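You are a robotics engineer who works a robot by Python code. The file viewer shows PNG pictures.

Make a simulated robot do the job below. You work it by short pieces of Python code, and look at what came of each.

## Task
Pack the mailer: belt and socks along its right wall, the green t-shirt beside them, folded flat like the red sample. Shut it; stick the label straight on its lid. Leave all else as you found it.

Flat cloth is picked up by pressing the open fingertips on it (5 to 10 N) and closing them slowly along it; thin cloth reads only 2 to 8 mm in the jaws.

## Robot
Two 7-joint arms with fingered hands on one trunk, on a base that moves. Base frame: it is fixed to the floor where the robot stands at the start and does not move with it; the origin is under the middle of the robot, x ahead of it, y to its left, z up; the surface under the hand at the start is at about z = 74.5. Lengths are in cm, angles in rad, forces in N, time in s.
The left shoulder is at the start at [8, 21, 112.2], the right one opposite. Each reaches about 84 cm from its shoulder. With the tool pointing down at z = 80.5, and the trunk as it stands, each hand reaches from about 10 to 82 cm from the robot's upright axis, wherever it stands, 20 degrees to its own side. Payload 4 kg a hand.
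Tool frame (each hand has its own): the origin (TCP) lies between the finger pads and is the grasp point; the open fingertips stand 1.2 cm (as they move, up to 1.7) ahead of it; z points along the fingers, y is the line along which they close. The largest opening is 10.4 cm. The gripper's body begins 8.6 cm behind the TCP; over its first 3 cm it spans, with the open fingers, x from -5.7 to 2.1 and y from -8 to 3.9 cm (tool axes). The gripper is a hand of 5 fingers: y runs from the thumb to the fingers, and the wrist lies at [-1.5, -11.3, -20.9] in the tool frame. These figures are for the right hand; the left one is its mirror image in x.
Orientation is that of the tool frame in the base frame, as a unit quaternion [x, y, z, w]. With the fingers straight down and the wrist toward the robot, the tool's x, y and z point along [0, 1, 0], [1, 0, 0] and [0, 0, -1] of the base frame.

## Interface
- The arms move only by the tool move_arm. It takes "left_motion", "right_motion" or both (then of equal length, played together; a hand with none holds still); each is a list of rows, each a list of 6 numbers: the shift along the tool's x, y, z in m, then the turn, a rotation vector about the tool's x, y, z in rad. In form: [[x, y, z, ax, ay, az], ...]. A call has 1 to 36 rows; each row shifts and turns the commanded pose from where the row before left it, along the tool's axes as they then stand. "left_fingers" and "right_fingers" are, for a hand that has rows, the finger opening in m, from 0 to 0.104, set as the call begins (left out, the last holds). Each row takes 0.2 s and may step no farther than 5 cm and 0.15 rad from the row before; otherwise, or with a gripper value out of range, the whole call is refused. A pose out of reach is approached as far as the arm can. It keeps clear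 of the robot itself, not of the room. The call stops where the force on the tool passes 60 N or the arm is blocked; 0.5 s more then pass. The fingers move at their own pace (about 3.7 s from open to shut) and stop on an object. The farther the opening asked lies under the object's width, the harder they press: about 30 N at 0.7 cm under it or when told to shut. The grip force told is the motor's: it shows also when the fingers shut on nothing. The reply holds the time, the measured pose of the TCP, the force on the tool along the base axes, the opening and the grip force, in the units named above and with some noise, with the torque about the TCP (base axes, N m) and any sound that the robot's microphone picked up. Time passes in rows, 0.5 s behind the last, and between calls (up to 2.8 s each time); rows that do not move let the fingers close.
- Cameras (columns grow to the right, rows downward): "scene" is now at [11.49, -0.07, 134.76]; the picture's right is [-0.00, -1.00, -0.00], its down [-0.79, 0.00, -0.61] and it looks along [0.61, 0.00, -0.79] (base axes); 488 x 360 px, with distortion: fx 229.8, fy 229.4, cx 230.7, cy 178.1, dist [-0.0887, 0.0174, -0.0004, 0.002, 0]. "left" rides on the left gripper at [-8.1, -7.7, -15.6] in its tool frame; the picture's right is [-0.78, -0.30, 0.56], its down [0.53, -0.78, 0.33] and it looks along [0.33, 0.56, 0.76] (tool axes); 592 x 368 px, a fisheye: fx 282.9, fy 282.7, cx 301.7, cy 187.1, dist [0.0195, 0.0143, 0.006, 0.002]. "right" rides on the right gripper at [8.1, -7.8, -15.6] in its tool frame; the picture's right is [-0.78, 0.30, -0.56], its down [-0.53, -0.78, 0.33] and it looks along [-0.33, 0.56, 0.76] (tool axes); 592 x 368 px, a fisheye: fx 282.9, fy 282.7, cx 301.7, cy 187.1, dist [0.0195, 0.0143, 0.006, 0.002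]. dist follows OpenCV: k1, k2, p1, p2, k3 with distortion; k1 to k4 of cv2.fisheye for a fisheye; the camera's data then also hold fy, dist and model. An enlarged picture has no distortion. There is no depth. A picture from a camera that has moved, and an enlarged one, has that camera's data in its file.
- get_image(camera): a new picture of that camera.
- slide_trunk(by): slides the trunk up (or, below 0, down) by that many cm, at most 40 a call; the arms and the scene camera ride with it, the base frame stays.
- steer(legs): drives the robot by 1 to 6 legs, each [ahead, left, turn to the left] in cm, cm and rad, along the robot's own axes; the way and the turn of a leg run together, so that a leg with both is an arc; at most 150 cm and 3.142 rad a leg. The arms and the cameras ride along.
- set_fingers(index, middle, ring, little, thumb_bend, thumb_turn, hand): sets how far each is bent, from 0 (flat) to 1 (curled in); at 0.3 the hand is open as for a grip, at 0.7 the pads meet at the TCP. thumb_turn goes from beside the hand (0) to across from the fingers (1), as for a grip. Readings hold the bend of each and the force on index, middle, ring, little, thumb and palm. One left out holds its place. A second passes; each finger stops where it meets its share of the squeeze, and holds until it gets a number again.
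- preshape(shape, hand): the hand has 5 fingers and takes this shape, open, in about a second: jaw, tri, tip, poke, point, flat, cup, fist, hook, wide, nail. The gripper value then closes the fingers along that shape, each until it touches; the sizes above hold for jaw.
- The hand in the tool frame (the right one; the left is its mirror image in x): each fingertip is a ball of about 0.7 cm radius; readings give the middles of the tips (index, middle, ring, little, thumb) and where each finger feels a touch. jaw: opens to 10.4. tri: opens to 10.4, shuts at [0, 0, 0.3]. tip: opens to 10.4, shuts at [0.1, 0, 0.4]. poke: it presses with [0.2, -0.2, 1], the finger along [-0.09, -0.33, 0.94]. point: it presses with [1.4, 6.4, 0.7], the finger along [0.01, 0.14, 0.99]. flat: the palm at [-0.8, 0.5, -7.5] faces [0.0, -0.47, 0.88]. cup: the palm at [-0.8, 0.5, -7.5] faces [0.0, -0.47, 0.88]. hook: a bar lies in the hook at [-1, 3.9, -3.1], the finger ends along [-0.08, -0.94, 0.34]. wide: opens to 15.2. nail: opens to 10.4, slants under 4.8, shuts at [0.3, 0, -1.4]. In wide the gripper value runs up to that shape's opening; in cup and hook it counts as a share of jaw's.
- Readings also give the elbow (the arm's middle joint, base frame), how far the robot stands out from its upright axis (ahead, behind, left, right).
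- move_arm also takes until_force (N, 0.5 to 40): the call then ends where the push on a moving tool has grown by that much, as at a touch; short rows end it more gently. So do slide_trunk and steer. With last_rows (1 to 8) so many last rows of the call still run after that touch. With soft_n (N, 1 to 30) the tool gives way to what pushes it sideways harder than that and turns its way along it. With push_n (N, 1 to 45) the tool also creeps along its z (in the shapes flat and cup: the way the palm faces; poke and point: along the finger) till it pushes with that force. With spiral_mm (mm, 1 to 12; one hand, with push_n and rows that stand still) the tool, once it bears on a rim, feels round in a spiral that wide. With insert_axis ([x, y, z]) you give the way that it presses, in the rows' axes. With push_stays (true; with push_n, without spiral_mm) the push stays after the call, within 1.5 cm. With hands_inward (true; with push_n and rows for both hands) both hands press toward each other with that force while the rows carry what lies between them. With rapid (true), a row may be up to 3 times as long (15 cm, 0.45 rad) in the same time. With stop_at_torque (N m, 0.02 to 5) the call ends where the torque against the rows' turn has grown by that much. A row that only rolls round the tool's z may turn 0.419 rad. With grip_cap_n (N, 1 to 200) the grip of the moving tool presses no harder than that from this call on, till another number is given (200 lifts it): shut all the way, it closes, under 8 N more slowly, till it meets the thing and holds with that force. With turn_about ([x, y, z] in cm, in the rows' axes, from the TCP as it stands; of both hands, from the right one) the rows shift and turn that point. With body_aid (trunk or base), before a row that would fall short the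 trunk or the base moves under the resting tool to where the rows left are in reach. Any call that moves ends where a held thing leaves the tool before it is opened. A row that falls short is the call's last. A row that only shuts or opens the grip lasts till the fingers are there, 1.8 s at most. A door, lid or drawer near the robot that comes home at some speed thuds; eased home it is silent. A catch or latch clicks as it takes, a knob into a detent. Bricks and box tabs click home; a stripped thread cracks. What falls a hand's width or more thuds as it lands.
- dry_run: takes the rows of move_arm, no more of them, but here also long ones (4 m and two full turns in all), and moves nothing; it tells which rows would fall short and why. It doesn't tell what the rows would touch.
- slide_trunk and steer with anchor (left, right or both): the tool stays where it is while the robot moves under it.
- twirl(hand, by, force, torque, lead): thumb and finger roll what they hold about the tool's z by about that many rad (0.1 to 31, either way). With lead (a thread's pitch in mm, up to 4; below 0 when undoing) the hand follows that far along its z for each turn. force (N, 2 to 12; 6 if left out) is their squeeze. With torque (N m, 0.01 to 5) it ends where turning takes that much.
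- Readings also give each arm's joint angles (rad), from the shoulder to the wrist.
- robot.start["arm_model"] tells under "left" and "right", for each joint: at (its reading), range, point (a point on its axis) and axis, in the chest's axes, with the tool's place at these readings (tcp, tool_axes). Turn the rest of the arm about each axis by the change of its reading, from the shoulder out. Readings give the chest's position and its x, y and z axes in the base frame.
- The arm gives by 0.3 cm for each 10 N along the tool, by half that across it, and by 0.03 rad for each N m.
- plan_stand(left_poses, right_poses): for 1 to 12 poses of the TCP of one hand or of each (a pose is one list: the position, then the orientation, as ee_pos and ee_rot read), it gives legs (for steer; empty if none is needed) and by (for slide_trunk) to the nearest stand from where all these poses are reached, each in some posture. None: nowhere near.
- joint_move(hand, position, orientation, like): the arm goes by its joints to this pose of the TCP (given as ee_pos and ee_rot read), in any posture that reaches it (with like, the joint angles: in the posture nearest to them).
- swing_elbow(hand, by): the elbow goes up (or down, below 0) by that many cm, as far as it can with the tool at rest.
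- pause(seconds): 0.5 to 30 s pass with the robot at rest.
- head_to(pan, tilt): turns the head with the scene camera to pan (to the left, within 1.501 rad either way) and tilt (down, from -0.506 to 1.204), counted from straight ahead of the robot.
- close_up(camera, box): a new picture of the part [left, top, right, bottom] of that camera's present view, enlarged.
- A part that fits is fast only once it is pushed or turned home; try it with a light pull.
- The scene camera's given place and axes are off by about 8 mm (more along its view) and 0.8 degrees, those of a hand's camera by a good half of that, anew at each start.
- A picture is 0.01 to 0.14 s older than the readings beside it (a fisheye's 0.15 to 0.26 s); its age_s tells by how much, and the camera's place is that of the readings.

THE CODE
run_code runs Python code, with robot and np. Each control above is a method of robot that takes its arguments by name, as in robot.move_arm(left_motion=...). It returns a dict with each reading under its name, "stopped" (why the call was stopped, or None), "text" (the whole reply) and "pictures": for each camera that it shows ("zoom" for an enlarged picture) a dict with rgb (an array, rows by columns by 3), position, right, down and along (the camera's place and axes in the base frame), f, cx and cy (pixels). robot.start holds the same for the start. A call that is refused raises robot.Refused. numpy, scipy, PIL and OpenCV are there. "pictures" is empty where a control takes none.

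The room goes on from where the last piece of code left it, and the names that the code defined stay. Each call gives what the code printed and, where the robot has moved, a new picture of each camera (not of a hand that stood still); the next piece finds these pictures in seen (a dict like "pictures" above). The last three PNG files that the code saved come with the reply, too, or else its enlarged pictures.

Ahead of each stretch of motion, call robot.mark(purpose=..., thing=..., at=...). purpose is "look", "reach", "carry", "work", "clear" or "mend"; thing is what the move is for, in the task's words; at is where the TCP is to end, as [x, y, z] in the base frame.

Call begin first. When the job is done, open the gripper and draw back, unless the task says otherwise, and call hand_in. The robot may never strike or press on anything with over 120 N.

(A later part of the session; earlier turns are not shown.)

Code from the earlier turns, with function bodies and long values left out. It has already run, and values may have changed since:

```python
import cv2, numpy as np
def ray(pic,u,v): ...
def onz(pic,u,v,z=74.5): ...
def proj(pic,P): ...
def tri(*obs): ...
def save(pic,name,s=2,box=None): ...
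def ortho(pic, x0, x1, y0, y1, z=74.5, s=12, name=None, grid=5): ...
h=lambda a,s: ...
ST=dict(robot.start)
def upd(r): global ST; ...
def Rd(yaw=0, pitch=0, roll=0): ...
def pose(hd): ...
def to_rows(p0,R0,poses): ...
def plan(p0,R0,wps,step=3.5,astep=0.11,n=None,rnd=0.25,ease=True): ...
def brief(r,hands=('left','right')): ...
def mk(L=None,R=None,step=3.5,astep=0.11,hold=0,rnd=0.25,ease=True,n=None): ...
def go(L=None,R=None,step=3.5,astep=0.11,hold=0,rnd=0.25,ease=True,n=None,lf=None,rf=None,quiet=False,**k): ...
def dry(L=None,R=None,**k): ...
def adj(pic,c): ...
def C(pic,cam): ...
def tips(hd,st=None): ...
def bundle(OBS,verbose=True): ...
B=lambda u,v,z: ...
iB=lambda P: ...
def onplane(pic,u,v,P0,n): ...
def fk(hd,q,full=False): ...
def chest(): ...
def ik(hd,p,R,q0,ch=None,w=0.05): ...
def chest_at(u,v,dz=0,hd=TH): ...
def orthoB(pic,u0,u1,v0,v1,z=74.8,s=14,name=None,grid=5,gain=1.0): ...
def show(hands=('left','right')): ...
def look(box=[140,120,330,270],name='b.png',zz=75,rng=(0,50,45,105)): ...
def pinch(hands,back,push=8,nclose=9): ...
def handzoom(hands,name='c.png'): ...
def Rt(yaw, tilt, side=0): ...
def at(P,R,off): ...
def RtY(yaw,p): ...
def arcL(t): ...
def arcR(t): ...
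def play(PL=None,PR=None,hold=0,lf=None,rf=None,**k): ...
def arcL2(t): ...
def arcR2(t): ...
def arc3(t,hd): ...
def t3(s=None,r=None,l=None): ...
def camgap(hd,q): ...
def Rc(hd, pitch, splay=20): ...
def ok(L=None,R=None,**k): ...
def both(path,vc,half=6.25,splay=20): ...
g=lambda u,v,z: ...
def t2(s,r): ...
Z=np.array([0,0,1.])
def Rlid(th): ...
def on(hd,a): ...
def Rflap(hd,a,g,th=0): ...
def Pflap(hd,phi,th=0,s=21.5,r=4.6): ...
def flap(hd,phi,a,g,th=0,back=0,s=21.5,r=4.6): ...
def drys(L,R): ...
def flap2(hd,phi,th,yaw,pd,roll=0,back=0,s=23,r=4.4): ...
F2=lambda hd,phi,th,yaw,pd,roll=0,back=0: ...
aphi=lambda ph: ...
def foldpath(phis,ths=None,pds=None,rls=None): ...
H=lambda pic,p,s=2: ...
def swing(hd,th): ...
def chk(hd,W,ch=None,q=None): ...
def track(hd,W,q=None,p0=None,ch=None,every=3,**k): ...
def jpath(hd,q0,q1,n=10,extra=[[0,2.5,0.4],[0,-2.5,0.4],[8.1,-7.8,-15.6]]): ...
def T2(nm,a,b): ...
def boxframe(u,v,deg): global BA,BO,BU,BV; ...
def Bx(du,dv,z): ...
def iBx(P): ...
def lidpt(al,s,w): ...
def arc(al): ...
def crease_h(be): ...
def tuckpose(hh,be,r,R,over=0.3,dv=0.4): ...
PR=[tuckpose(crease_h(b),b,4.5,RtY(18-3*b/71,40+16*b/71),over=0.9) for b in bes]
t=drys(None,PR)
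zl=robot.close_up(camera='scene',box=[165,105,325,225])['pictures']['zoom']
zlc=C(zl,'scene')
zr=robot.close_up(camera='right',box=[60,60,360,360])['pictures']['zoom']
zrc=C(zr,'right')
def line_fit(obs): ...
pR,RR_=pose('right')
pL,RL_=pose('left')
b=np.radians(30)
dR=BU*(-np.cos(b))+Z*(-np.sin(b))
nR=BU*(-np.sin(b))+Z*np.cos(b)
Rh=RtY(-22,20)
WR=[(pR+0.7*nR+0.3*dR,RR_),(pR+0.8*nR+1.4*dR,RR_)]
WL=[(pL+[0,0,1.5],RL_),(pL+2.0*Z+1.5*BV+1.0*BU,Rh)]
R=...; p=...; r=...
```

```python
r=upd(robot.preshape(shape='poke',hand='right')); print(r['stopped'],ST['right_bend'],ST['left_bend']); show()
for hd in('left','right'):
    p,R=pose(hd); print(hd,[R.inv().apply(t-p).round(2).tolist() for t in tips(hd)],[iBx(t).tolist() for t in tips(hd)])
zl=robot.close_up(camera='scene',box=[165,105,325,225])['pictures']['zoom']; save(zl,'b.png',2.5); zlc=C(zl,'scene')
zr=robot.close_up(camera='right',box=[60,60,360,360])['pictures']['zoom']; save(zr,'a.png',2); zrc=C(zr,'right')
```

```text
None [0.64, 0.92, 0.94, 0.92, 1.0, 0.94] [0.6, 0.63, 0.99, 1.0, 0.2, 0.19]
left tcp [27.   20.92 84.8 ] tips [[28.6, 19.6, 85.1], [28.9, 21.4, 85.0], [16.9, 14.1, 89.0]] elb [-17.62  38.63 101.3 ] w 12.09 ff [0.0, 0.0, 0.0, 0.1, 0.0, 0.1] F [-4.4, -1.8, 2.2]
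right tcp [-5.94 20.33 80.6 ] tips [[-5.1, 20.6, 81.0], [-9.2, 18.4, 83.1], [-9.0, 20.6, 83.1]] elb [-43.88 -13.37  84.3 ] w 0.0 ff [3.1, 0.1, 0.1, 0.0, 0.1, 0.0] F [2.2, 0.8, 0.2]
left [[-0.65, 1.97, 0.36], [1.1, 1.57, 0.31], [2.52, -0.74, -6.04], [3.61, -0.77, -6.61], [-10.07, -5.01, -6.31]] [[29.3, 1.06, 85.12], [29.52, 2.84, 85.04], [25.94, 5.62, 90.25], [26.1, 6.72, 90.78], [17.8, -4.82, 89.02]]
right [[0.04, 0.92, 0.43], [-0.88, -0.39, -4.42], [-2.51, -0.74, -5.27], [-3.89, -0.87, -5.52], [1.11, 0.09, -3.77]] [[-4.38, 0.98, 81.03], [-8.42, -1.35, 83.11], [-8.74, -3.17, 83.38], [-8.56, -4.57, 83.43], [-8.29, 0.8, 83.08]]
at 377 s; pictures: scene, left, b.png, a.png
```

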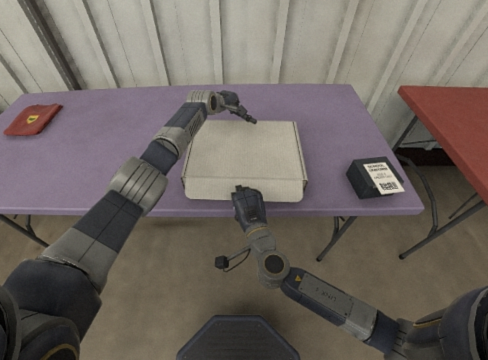

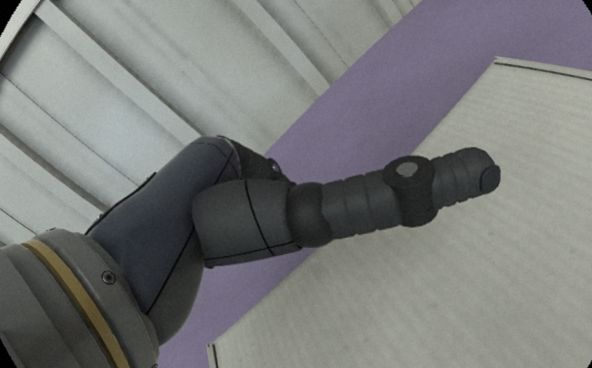

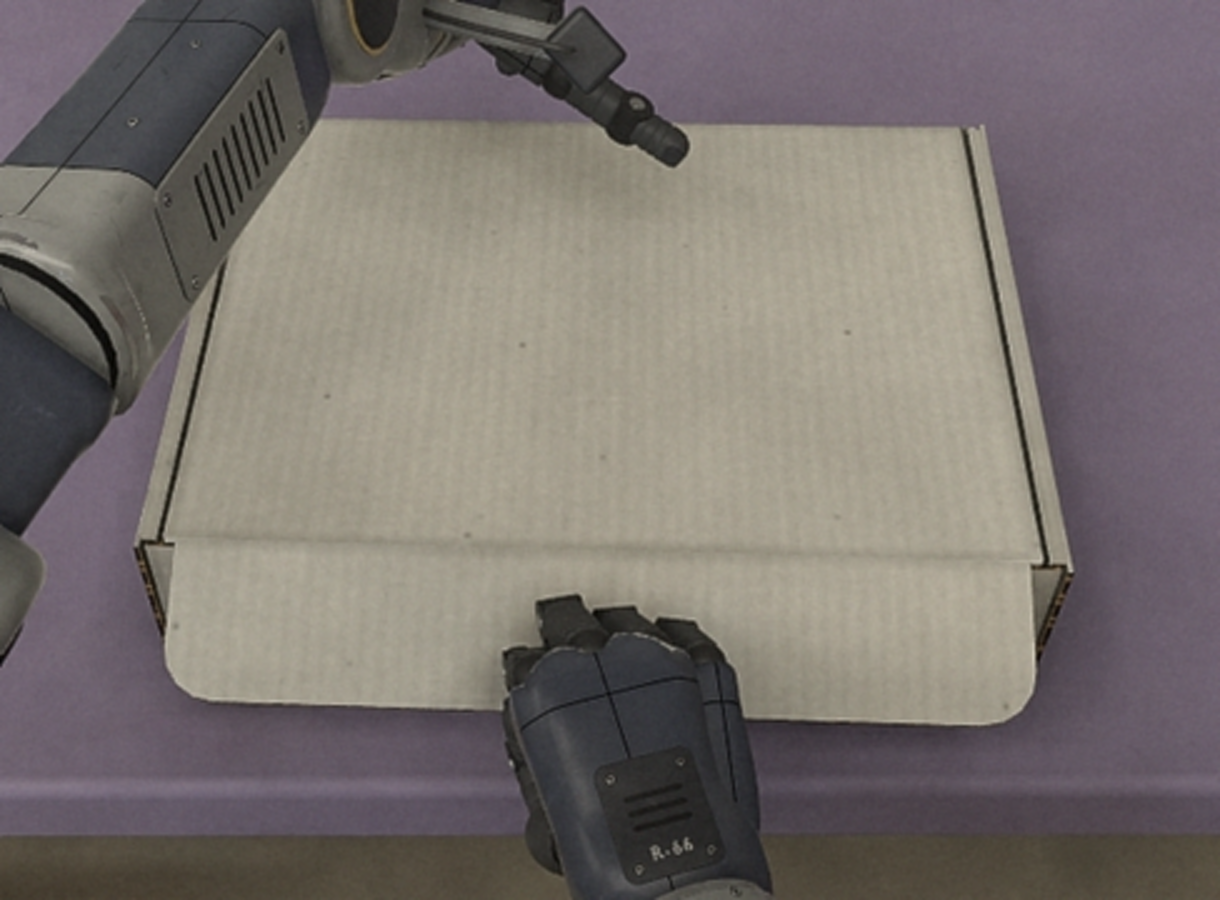

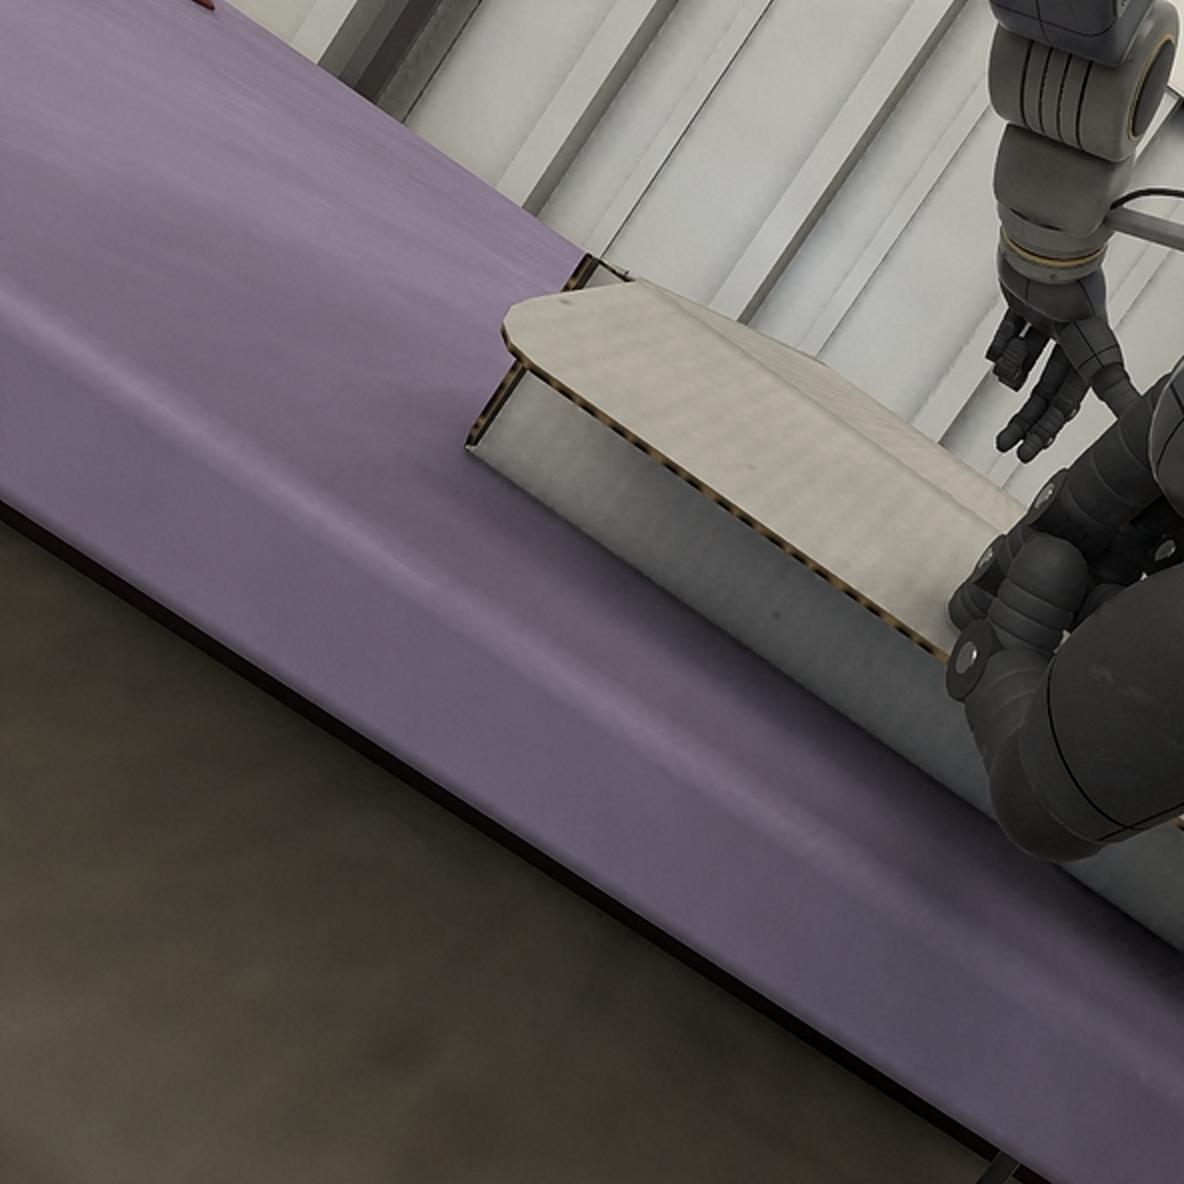

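```python
for nm,px in(('FL',(138,542)),('FR',(1071,570)),('BR',(985,126)),('hinge1',(400,120)),('hinge2',(900,127))): print(nm,iBx(onz(*H(zlc,px,2.5),81.8)))
print('edge',line_fit([H(zlc,(300,704),2.5),H(zlc,(900,723),2.5),H(zrc,(600,415)),H(zrc,(900,624))]))
print('crease',line_fit([H(zlc,(300,541),2.5),H(zlc,(900,558),2.5),H(zrc,(700,322)),H(zrc,(900,461))]))
lc=C(seen['left'],'left'); print('left cam hinge',[iBx(onz(lc,*px,81.85)).tolist() for px in((496,59),(440,133),(260,298),(211,346))])
r=upd(robot.set_fingers(thumb_bend=0.55,thumb_turn=0.0,hand='left')); print(ST['left_bend'])
p,R=pose('left'); print([R.inv().apply(t-p).round(2).tolist() for t in tips('left')],[iBx(t).tolist() for t in tips('left')])
```

```text
FL [ 0.37 16.87 81.8 ]
FR [  0.09 -20.88  81.8 ]
BR [ 28.36 -21.22  81.8 ]
hinge1 [28.17  8.34 81.8 ]
hinge2 [ 28.18 -16.96  81.8 ]
edge (array([-6.01, 79.75]), array([-0.05,  0.05,  0.01, -0.01]))
crease (array([ 0.19, 82.27]), array([-0.05,  0.05,  0.03, -0.03]))
left cam hinge [[28.62, -20.8, 81.85], [27.93, -10.75, 81.85], [29.16, 8.92, 81.85], [28.68, 15.84, 81.85]]
[0.6, 0.63, 0.99, 1.0, 0.48, 0.05]
[[-0.65, 1.97, 0.36], [1.1, 1.57, 0.31], [2.54, -0.75, -6.1], [3.61, -0.77, -6.61], [-9.84, -0.1, -6.79]] [[29.31, 1.05, 85.11], [29.53, 2.83, 85.03], [25.93, 5.64, 90.29], [26.11, 6.71, 90.77], [22.08, -6.13, 91.12]]
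at 378 s; pictures: scene, left
```

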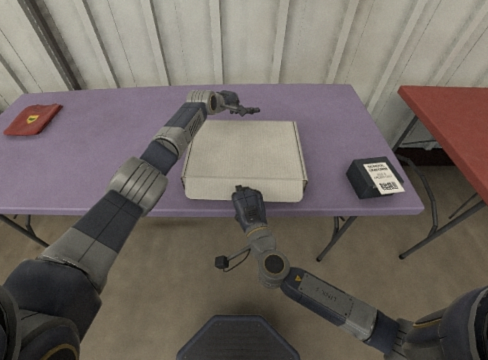

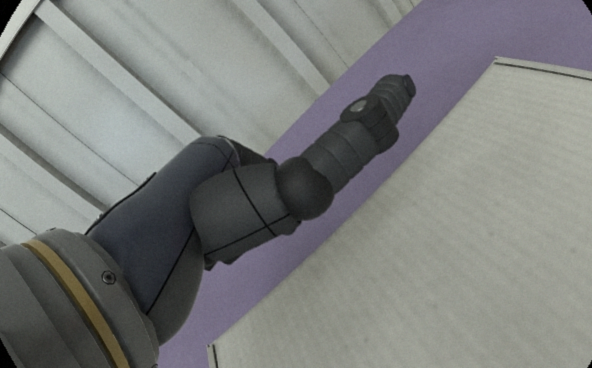

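```python
p,R=pose('left')
WL=[(p+0.6*BU-1.5*Z,R),(p+0.6*BU-4.7*Z,R)]
if ok(L=WL,step=1.2):
    r=go(L=WL,step=1.2,quiet=True,until_force=8); print(r['stopped']); show(['left']); print(ST['left_joint angles'])
    p,R=pose('left')
    r=go(L=[(p-0.7*BU,R)],step=0.35,quiet=True); print(r['stopped']); show(); print([iBx(t).tolist() for t in tips('left')])
zl=robot.close_up(camera='scene',box=[165,105,325,225])['pictures']['zoom']; save(zl,'b.png',2.5); zlc=C(zl,'scene')
```

```text
left hand would fall short: row 5 (row 5: joint 4 at its end (1 is at the shoulder); short by 1.1 cm and 0.0 rad; the last pose is in reach with the trunk moved by -5.0 cm; with body_aid the robot looks for a place from which the rows are in reach)
left fingertips at the last pose, as now bent (base frame): [[82.5, -1.4, 80.4], [83.1, 0.3, 80.2], [80.2, 3.9, 85.6], [80.6, 4.9, 86.1], [73.7, -6.5, 86.4]]
at 378 s; pictures: scene, b.png
```

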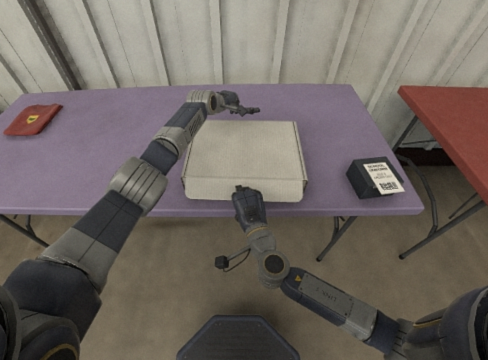

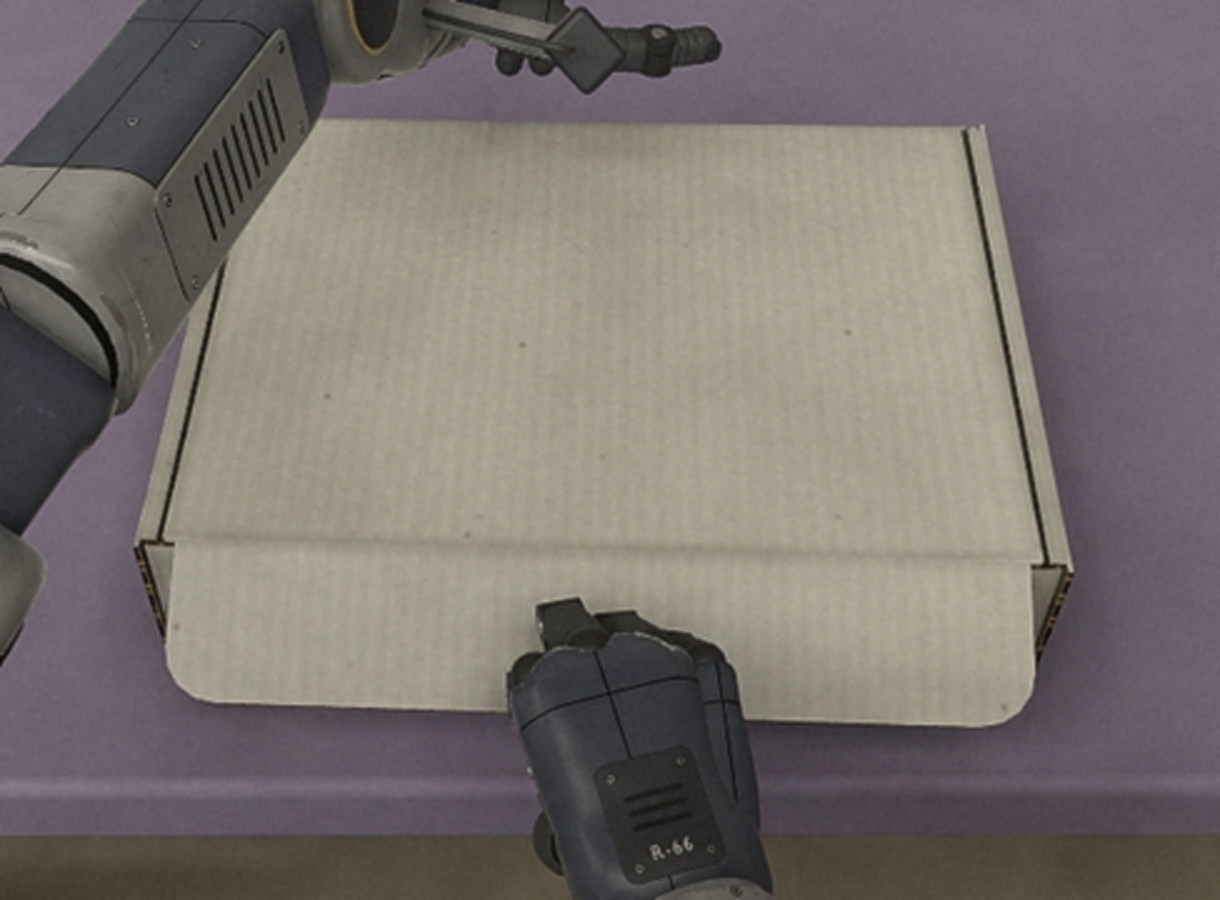

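```python
p,R=pose('left')
WL=[(p+0.6*BU,R)]
if ok(L=WL,step=0.6):
    r=go(L=WL,step=0.6,quiet=True); print(r['stopped'],[iBx(t).tolist() for t in tips('left')][:2])
    r=upd(robot.slide_trunk(by=-4.7,anchor='right')); print(r['stopped']); show(); print([iBx(t).tolist() for t in tips('left')][:2],ST['right_bend'])
    if r['stopped'] is None and max(ST['left_finger forces'])<2:
        p,R=pose('left')
        r=go(L=[(p-0.7*BU,R)],step=0.35,quiet=True); print(r['stopped']); show(); print([iBx(t).tolist() for t in tips('left')][:2],[iBx(t).tolist() for t in tips('right')])
zl=robot.close_up(camera='scene',box=[165,95,325,215])['pictures']['zoom']; save(zl,'b.png',2.5); zlc=C(zl,'scene')
zr=robot.close_up(camera='right',box=[60,60,360,360])['pictures']['zoom']; save(zr,'a.png',2); zrc=C(zr,'right')
```

```text
None [[29.87, 0.98, 85.06], [30.09, 2.76, 84.98]]
None
left tcp [27.6  20.86 80.05] tips [[29.2, 19.5, 80.4], [29.5, 21.3, 80.3], [21.7, 12.6, 86.4]] elb [-17.27  37.48  97.9 ] w 10.38 ff [0.1, 0.1, 0.0, 0.0, 0.1, 0.0] F [-2.9, -0.1, 0.7]
right tcp [-5.91 20.34 80.53] tips [[-5.6, 20.6, 80.4], [-9.4, 18.3, 83.2], [-9.3, 19.9, 82.9]] elb [-44.05 -12.58  79.3 ] w 0.0 ff [1.8, 0.0, 0.0, 0.0, 0.1, 0.0] F [2.2, -1.5, -2.3]
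[[29.89, 1.02, 80.37], [30.12, 2.8, 80.29]] [0.7, 0.93, 0.95, 0.96, 1.0, 1.0]
None
left tcp [26.93 20.93 80.03] tips [[28.6, 19.5, 80.4], [28.8, 21.5, 80.3], [21.1, 12.6, 86.3]] elb [-17.74  38.71  96.5 ] w 10.32 ff [3.3, 0.3, 0.0, 0.0, 0.0, 0.1] F [0.6, -3.0, 1.7]
right tcp [-5.95 20.38 80.51] tips [[-5.6, 20.7, 80.4], [-9.5, 18.4, 83.2], [-9.3, 20.0, 82.9]] elb [-44.05 -12.58  79.3 ] w 0.0 ff [2.9, 0.1, 0.1, 0.0, 0.0, 0.0] F [0.4, -0.9, -1.2]
[[29.27, 0.98, 80.41], [29.46, 3.0, 80.31]] [[-4.94, 1.0, 80.36], [-8.69, -1.41, 83.18], [-8.88, -3.11, 83.53], [-9.06, -4.48, 83.68], [-8.61, 0.19, 82.91]]
at 382 s; pictures: scene, left, b.png, a.png
```

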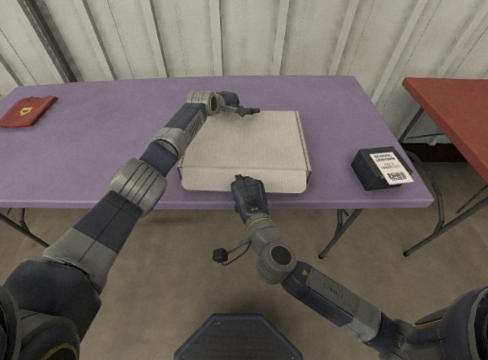

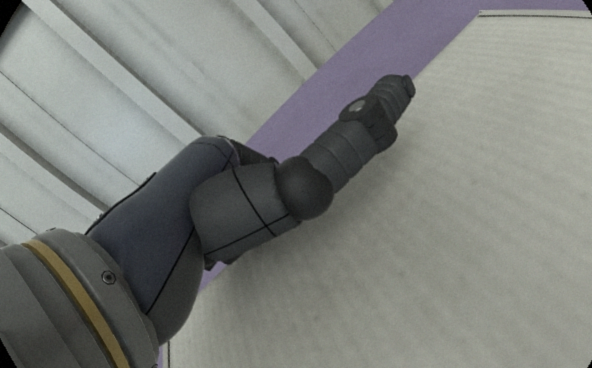

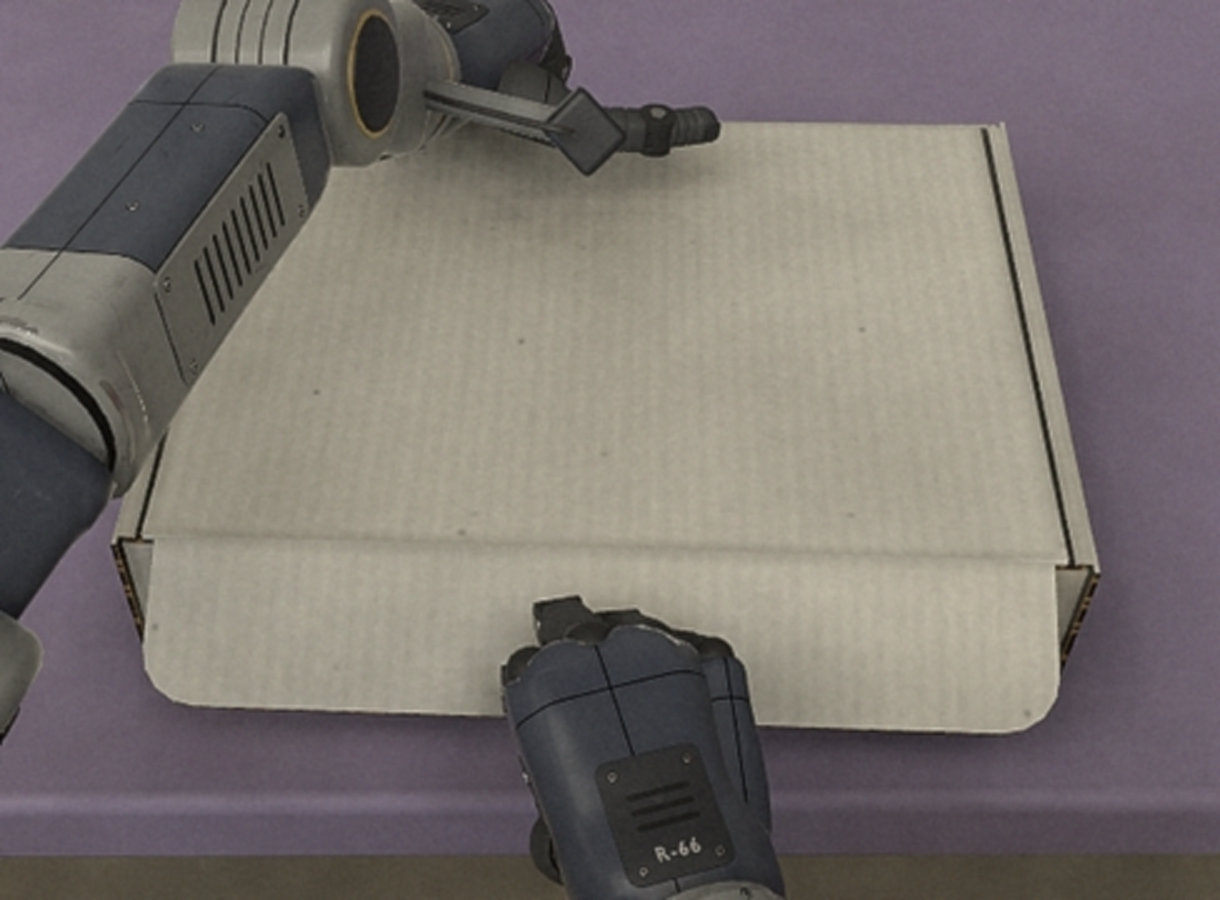

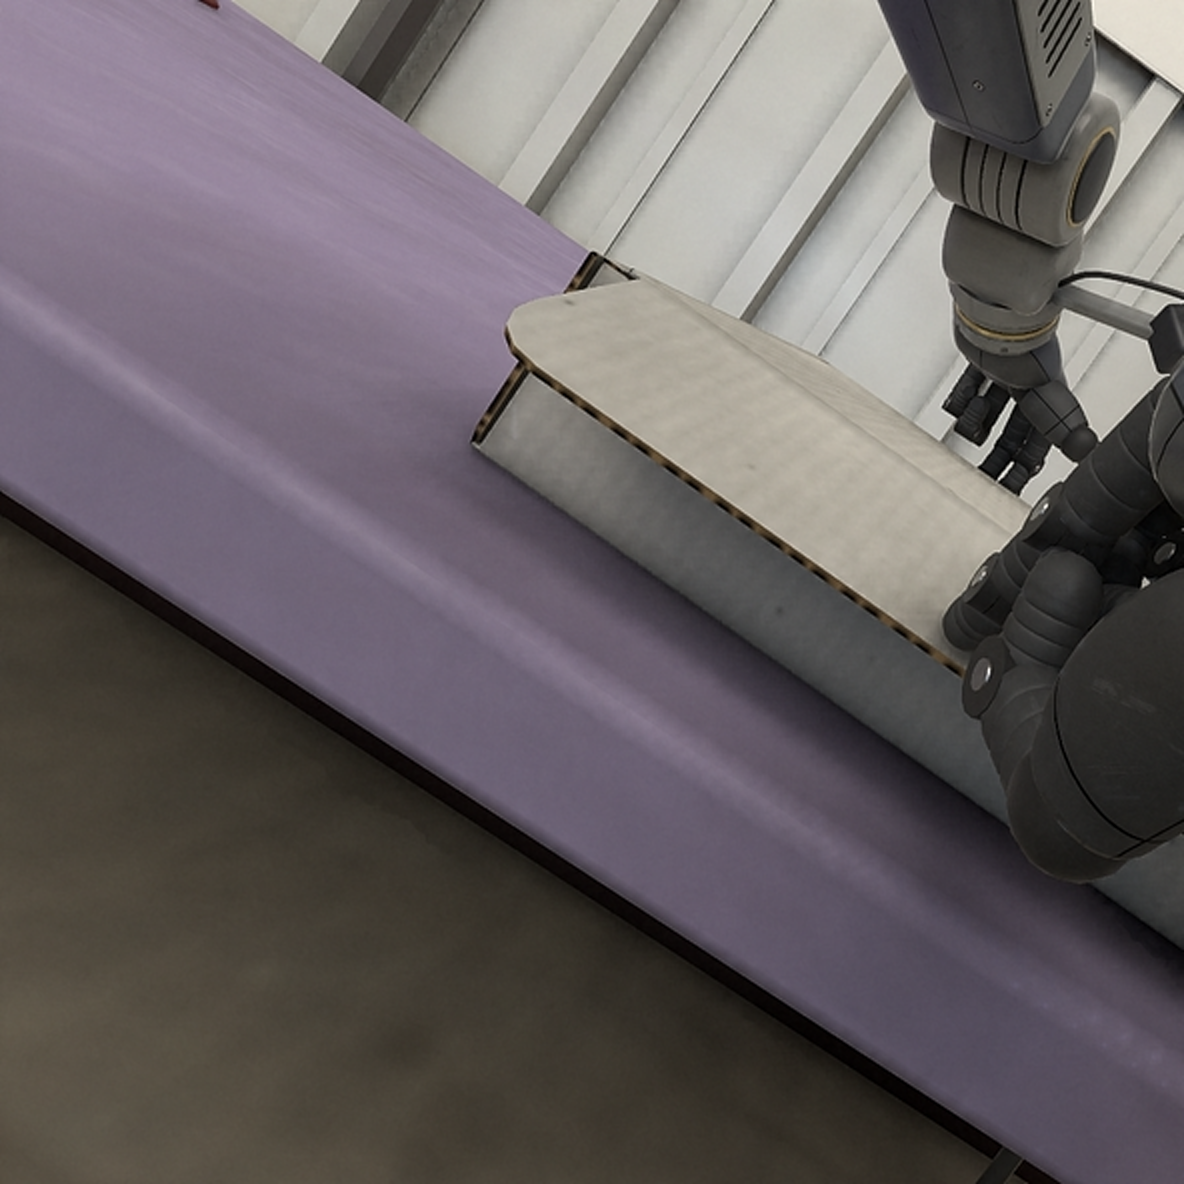

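```python
oP=np.array([0.2,0.1,0.38])
def ball(hh,be,r,over,shift=0):
    b=np.radians(be); c=np.array([shift+0.4+27.8-np.sqrt(27.8**2-hh**2),81.8+hh])
    return c+r*np.array([-np.cos(b),-np.sin(b)])+(0.8-over)*np.array([-np.sin(b),np.cos(b)])
def pk(t,pitch,yaw=15,dv=1.0):
    R=RtY(yaw,pitch); return (at(Bx(t[0],dv,t[1]),R,oP),R)
p,R=pose('right'); print(R.inv().apply(tips('right')[0]-p), np.degrees(np.arccos(-R.as_matrix()[2,2])))
PR=[pk(ball(crease_h(b)+e,b,5.4,0.5),pt) for b,e,pt in [(28,0.15,48),(33,0.35,51),(39,0.5,54),(45,0.6,58),(51,0.65,62),(57,0.7,65),(62,0.7,68)]]
print([iBx(p+R.apply(oP)).tolist() for p,R in PR])
robot.mark(purpose='work',thing="the mailer's tuck flap",at=PR[-1][0].tolist())
t=drys(None,PR+[pk((0,84),75)]); print(t[:200])
if t.startswith('every row'):
    r=play(None,PR,until_force=22); show(); print([iBx(t).tolist() for t in tips('left')][:2],iBx(tips('right')[0]))
zl=robot.close_up(camera='scene',box=[165,95,325,215])['pictures']['zoom']; save(zl,'b.png',2.5); zlc=C(zl,'scene')
zr=robot.close_up(camera='right',box=[60,60,360,360])['pictures']['zoom']; save(zr,'a.png',2); zrc=C(zr,'right')
```

```text
[0.18 0.13 0.4 ] 50.31388023192987
[[-4.5, 1.0, 80.12], [-4.28, 1.0, 79.97], [-3.96, 1.0, 79.74], [-3.6, 1.0, 79.52], [-3.19, 1.0, 79.31], [-2.74, 1.0, 79.21], [-2.33, 1.0, 79.19]]
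every row is in reach
right fingertips at the last pose, as now bent (base frame): [[53.3, 5.9, 83.9], [48.4, 4.5, 84.7], [47.7, 2.9, 84.7], [47.1, 1.7, 84.6], [49.0, 6.1, 84.7]]
stopped None []
left tcp [27.16 21.12 80.14] tips [[28.8, 19.5, 80.4], [29.0, 21.4, 80.3], [21.3, 12.8, 86.4]] elb [-17.62  38.63  96.7 ] w 10.27 ff [10.6, 5.0, 0.0, 0.0, 0.0, 0.0] F [11.6, -4.1, 3.1]
right tcp [-3.74 20.41 79.34] tips [[-3.5, 20.7, 79.4], [-7.9, 18.3, 80.7], [-7.7, 20.0, 80.6]] elb [-43.13 -12.08  79.2 ] w 0.0 ff [13.7, 0.0, 0.0, 0.1, 0.0, 0.0] F [-11.1, 2.5, 2.9]
[[29.55, 0.96, 80.44], [29.67, 2.88, 80.35]] [-2.82  1.15 79.36]
at 384 s; pictures: scene, right, b.png, a.png
```

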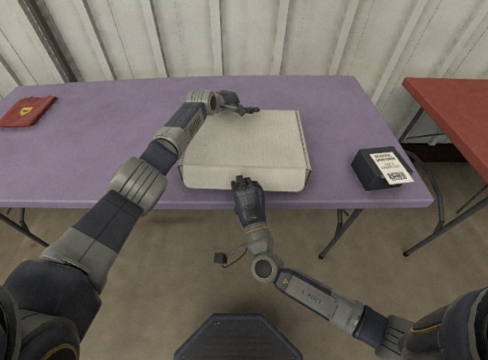

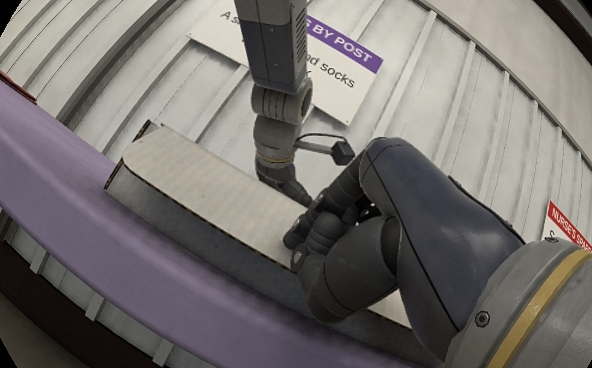

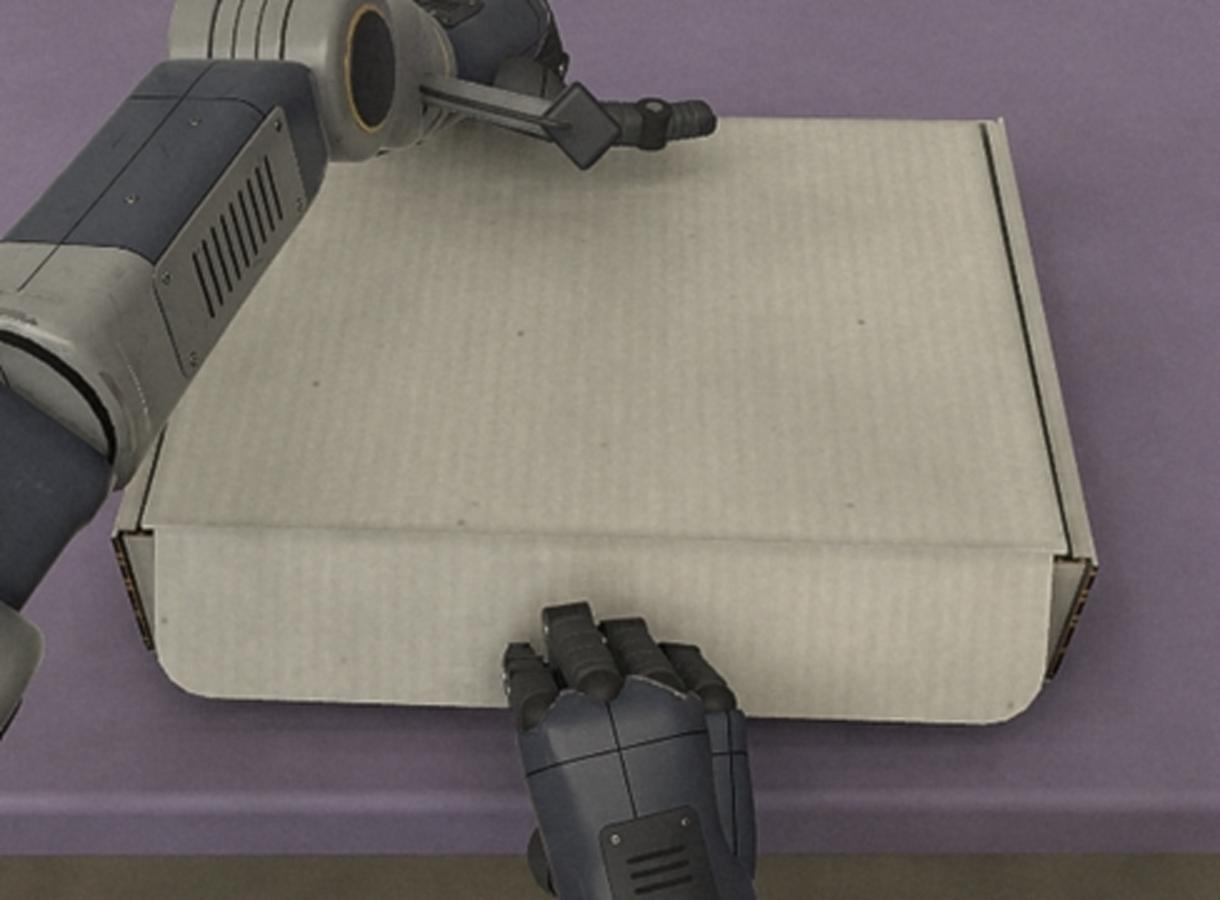

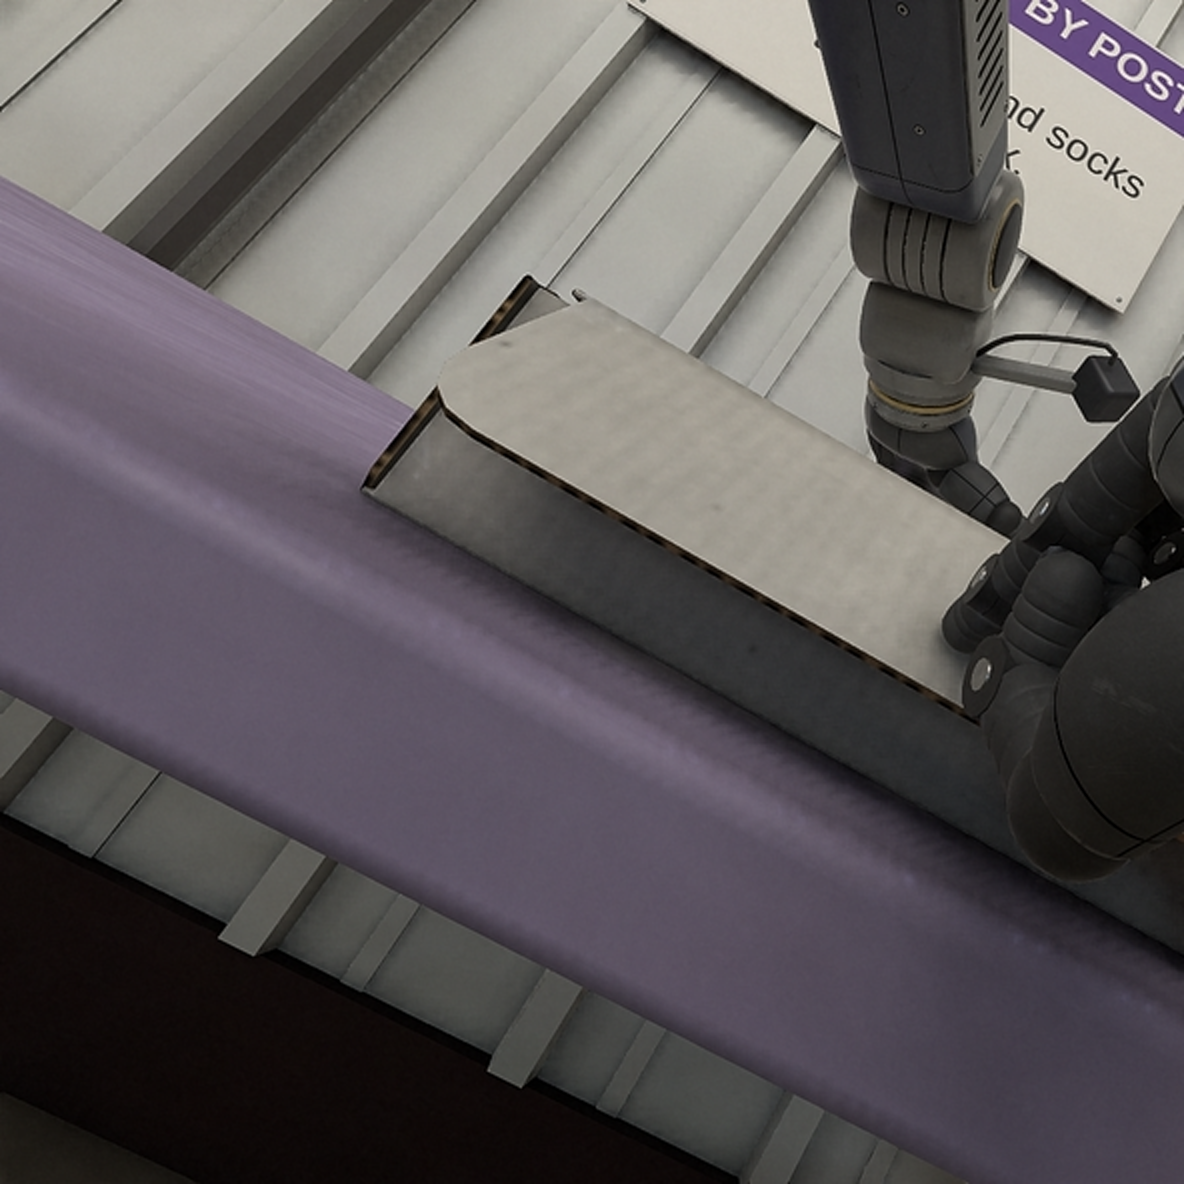

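```python
def state(se,re,sc,rc_):
    e,r1=line_fit([H(zlc,p,2.5) for p in se]+[H(zrc,p) for p in re]); c,r2=line_fit([H(zlc,p,2.5) for p in sc]+[H(zrc,p) for p in rc_])
    d=e-c; be=np.degrees(np.arctan2(-d[1],-d[0])); t=iBx(tips('right')[0]); tb=np.array([t[0],t[2]])-c; dn=d/np.linalg.norm(d)
    print('edge',e,r1,'crease',c,r2,'len',round(np.linalg.norm(d),2),'slope',round(be,1),'tip',t,'r',round(tb@dn,2),'n',round(tb@np.array([dn[1],-dn[0]]),2))
state([(300,700),(900,721)],[(600,507),(900,676)],[(300,528),(900,547)],[(700,363),(900,477)])
for nm,px in(('FL',(114,534)),('FR',(1096,562)),('BR',(1002,120))): print(nm,iBx(onz(*H(zlc,px,2.5),81.8)))
print(iBx(onz(*H(zrc,(600,630)),74.5)),iBx(onz(*H(zrc,(900,802)),74.5)), ST['right_touch'])
```

```text
edge [-3.91 77.42] [-0.1   0.1   0.02 -0.01] crease [ 0.77 82.27] [-0.11  0.11  0.04 -0.04] len 6.74 slope 46.0 tip [-2.82  1.15 79.36] r 4.59 n 0.56
FL [ 0.81 17.05 81.8 ]
FR [  0.5  -20.76  81.8 ]
BR [ 28.6  -21.13  81.8 ]
[ 0.23  9.36 74.5 ] [-0.36  0.13 74.5 ] [[-0.3, 0.37, 0.86], None, None, None, None]
at 384 s; pictures: none, as the robot has not moved
```

```python
W=[pk((-4.3,80.7),62),pk((-6.0,80.5),52),pk((-7.2,79.6),42)]
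robot.mark(purpose='reach',thing="the mailer's tuck flap",at=pk((-6,77.3),42)[0].tolist())
if ok(R=W,step=0.9,astep=0.09):
    r=go(R=W,step=0.9,astep=0.09,quiet=True); print(r['stopped']); show(); print([iBx(t).tolist() for t in tips('left')][:2],iBx(tips('right')[0]))
zl=robot.close_up(camera='scene',box=[165,95,325,215])['pictures']['zoom']; save(zl,'b.png',2.5); zlc=C(zl,'scene')
zr=robot.close_up(camera='right',box=[60,60,360,360])['pictures']['zoom']; save(zr,'a.png',2); zrc=C(zr,'right')
```

```text
None
left tcp [26.85 20.88 80.02] tips [[28.5, 19.6, 80.3], [28.8, 21.3, 80.3], [21.0, 12.6, 86.3]] elb [-17.74  38.71  96.4 ] w 10.38 ff [0.0, 0.0, 0.0, 0.0, 0.1, 0.1] F [-3.1, -0.3, 1.5]
right tcp [-7.74 20.34 79.73] tips [[-7.2, 20.7, 79.7], [-10.9, 18.6, 83.0], [-10.7, 20.2, 82.6]] elb [-44.26 -11.09  78.7 ] w 0.0 ff [2.4, 0.0, 0.0, 0.0, 0.1, 0.1] F [1.0, 1.1, 0.5]
[[29.23, 1.07, 80.3], [29.43, 2.75, 80.27]] [-6.53  0.99 79.74]
at 386 s; pictures: scene, right, left, b.png, a.png
```

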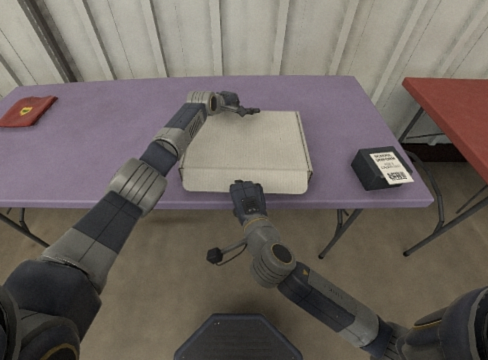

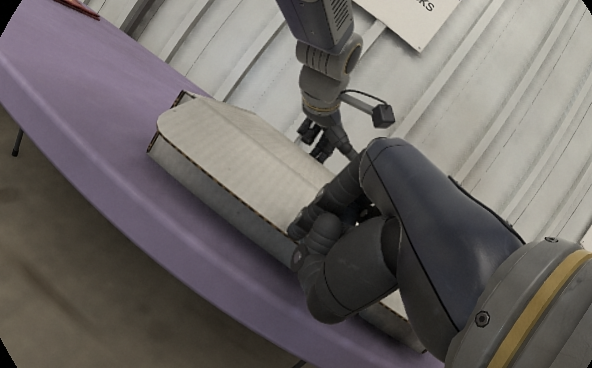

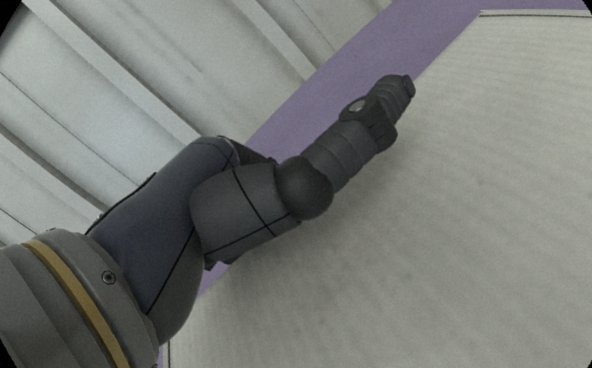

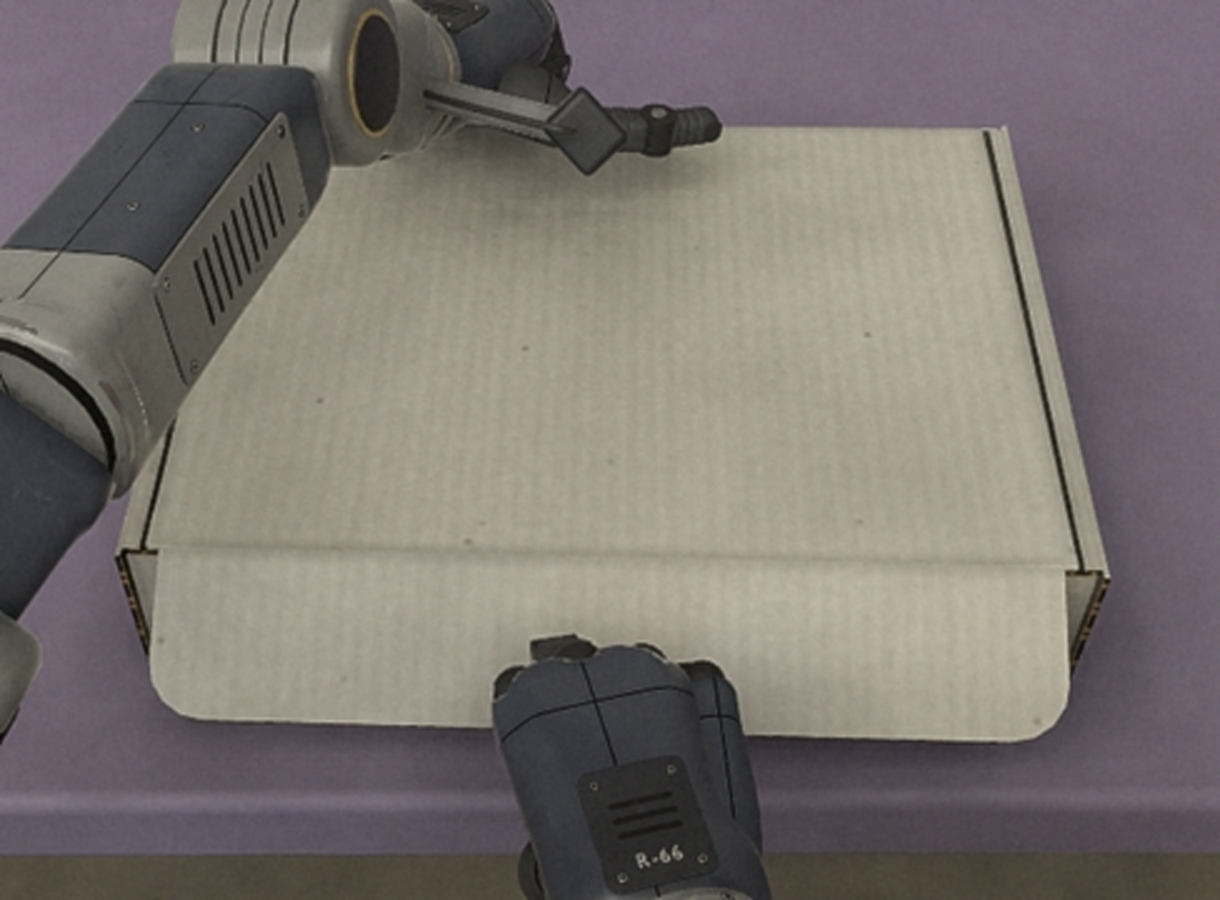

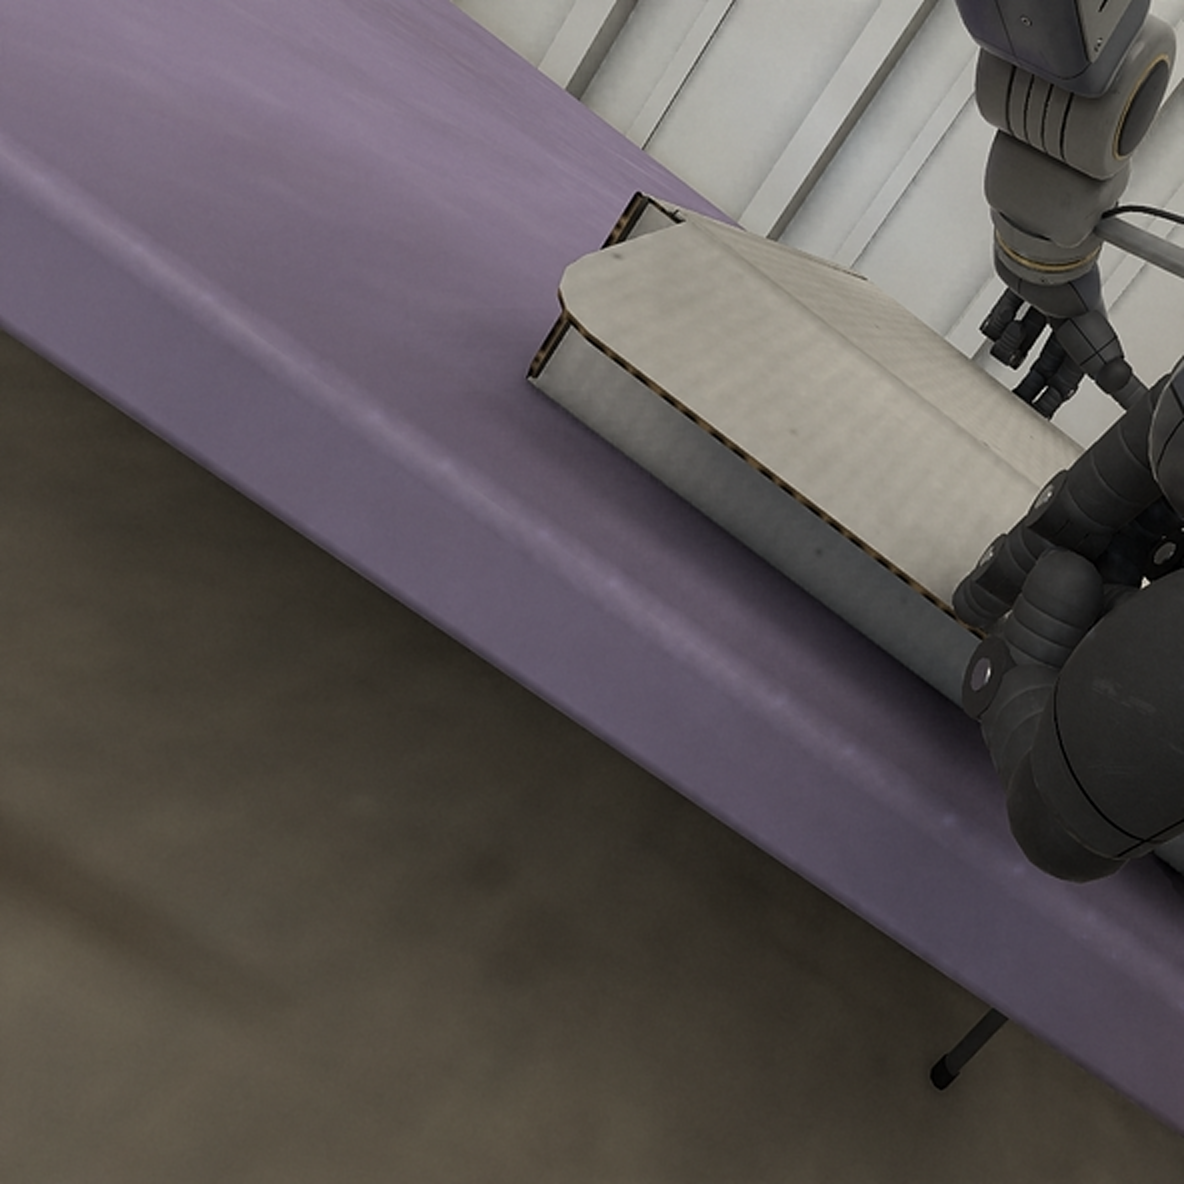

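```python
W=[pk((-8.2,79.8),42),pk((-8.0,78.6),42)]
if ok(R=W,step=0.9):
    r=go(R=W,step=0.9,quiet=True); print(r['stopped']); show(['right']); print(iBx(tips('right')[0]))
zl=robot.close_up(camera='scene',box=[165,95,325,215])['pictures']['zoom']; save(zl,'b.png',2.5); zlc=C(zl,'scene')
zr=robot.close_up(camera='right',box=[60,60,360,360])['pictures']['zoom']; save(zr,'a.png',2); zrc=C(zr,'right')
```

```text
None
right tcp [-8.91 20.56 78.78] tips [[-8.8, 20.9, 78.5], [-12.1, 18.8, 82.0], [-11.9, 20.4, 81.6]] elb [-43.85 -12.54  79.3 ] w 0.0 ff [0.0, 0.0, 0.0, 0.1, 0.1, 0.0] F [-0.5, 0.1, -1.1]
[-8.15  1.11 78.54]
at 388 s; pictures: scene, right, b.png, a.png
```

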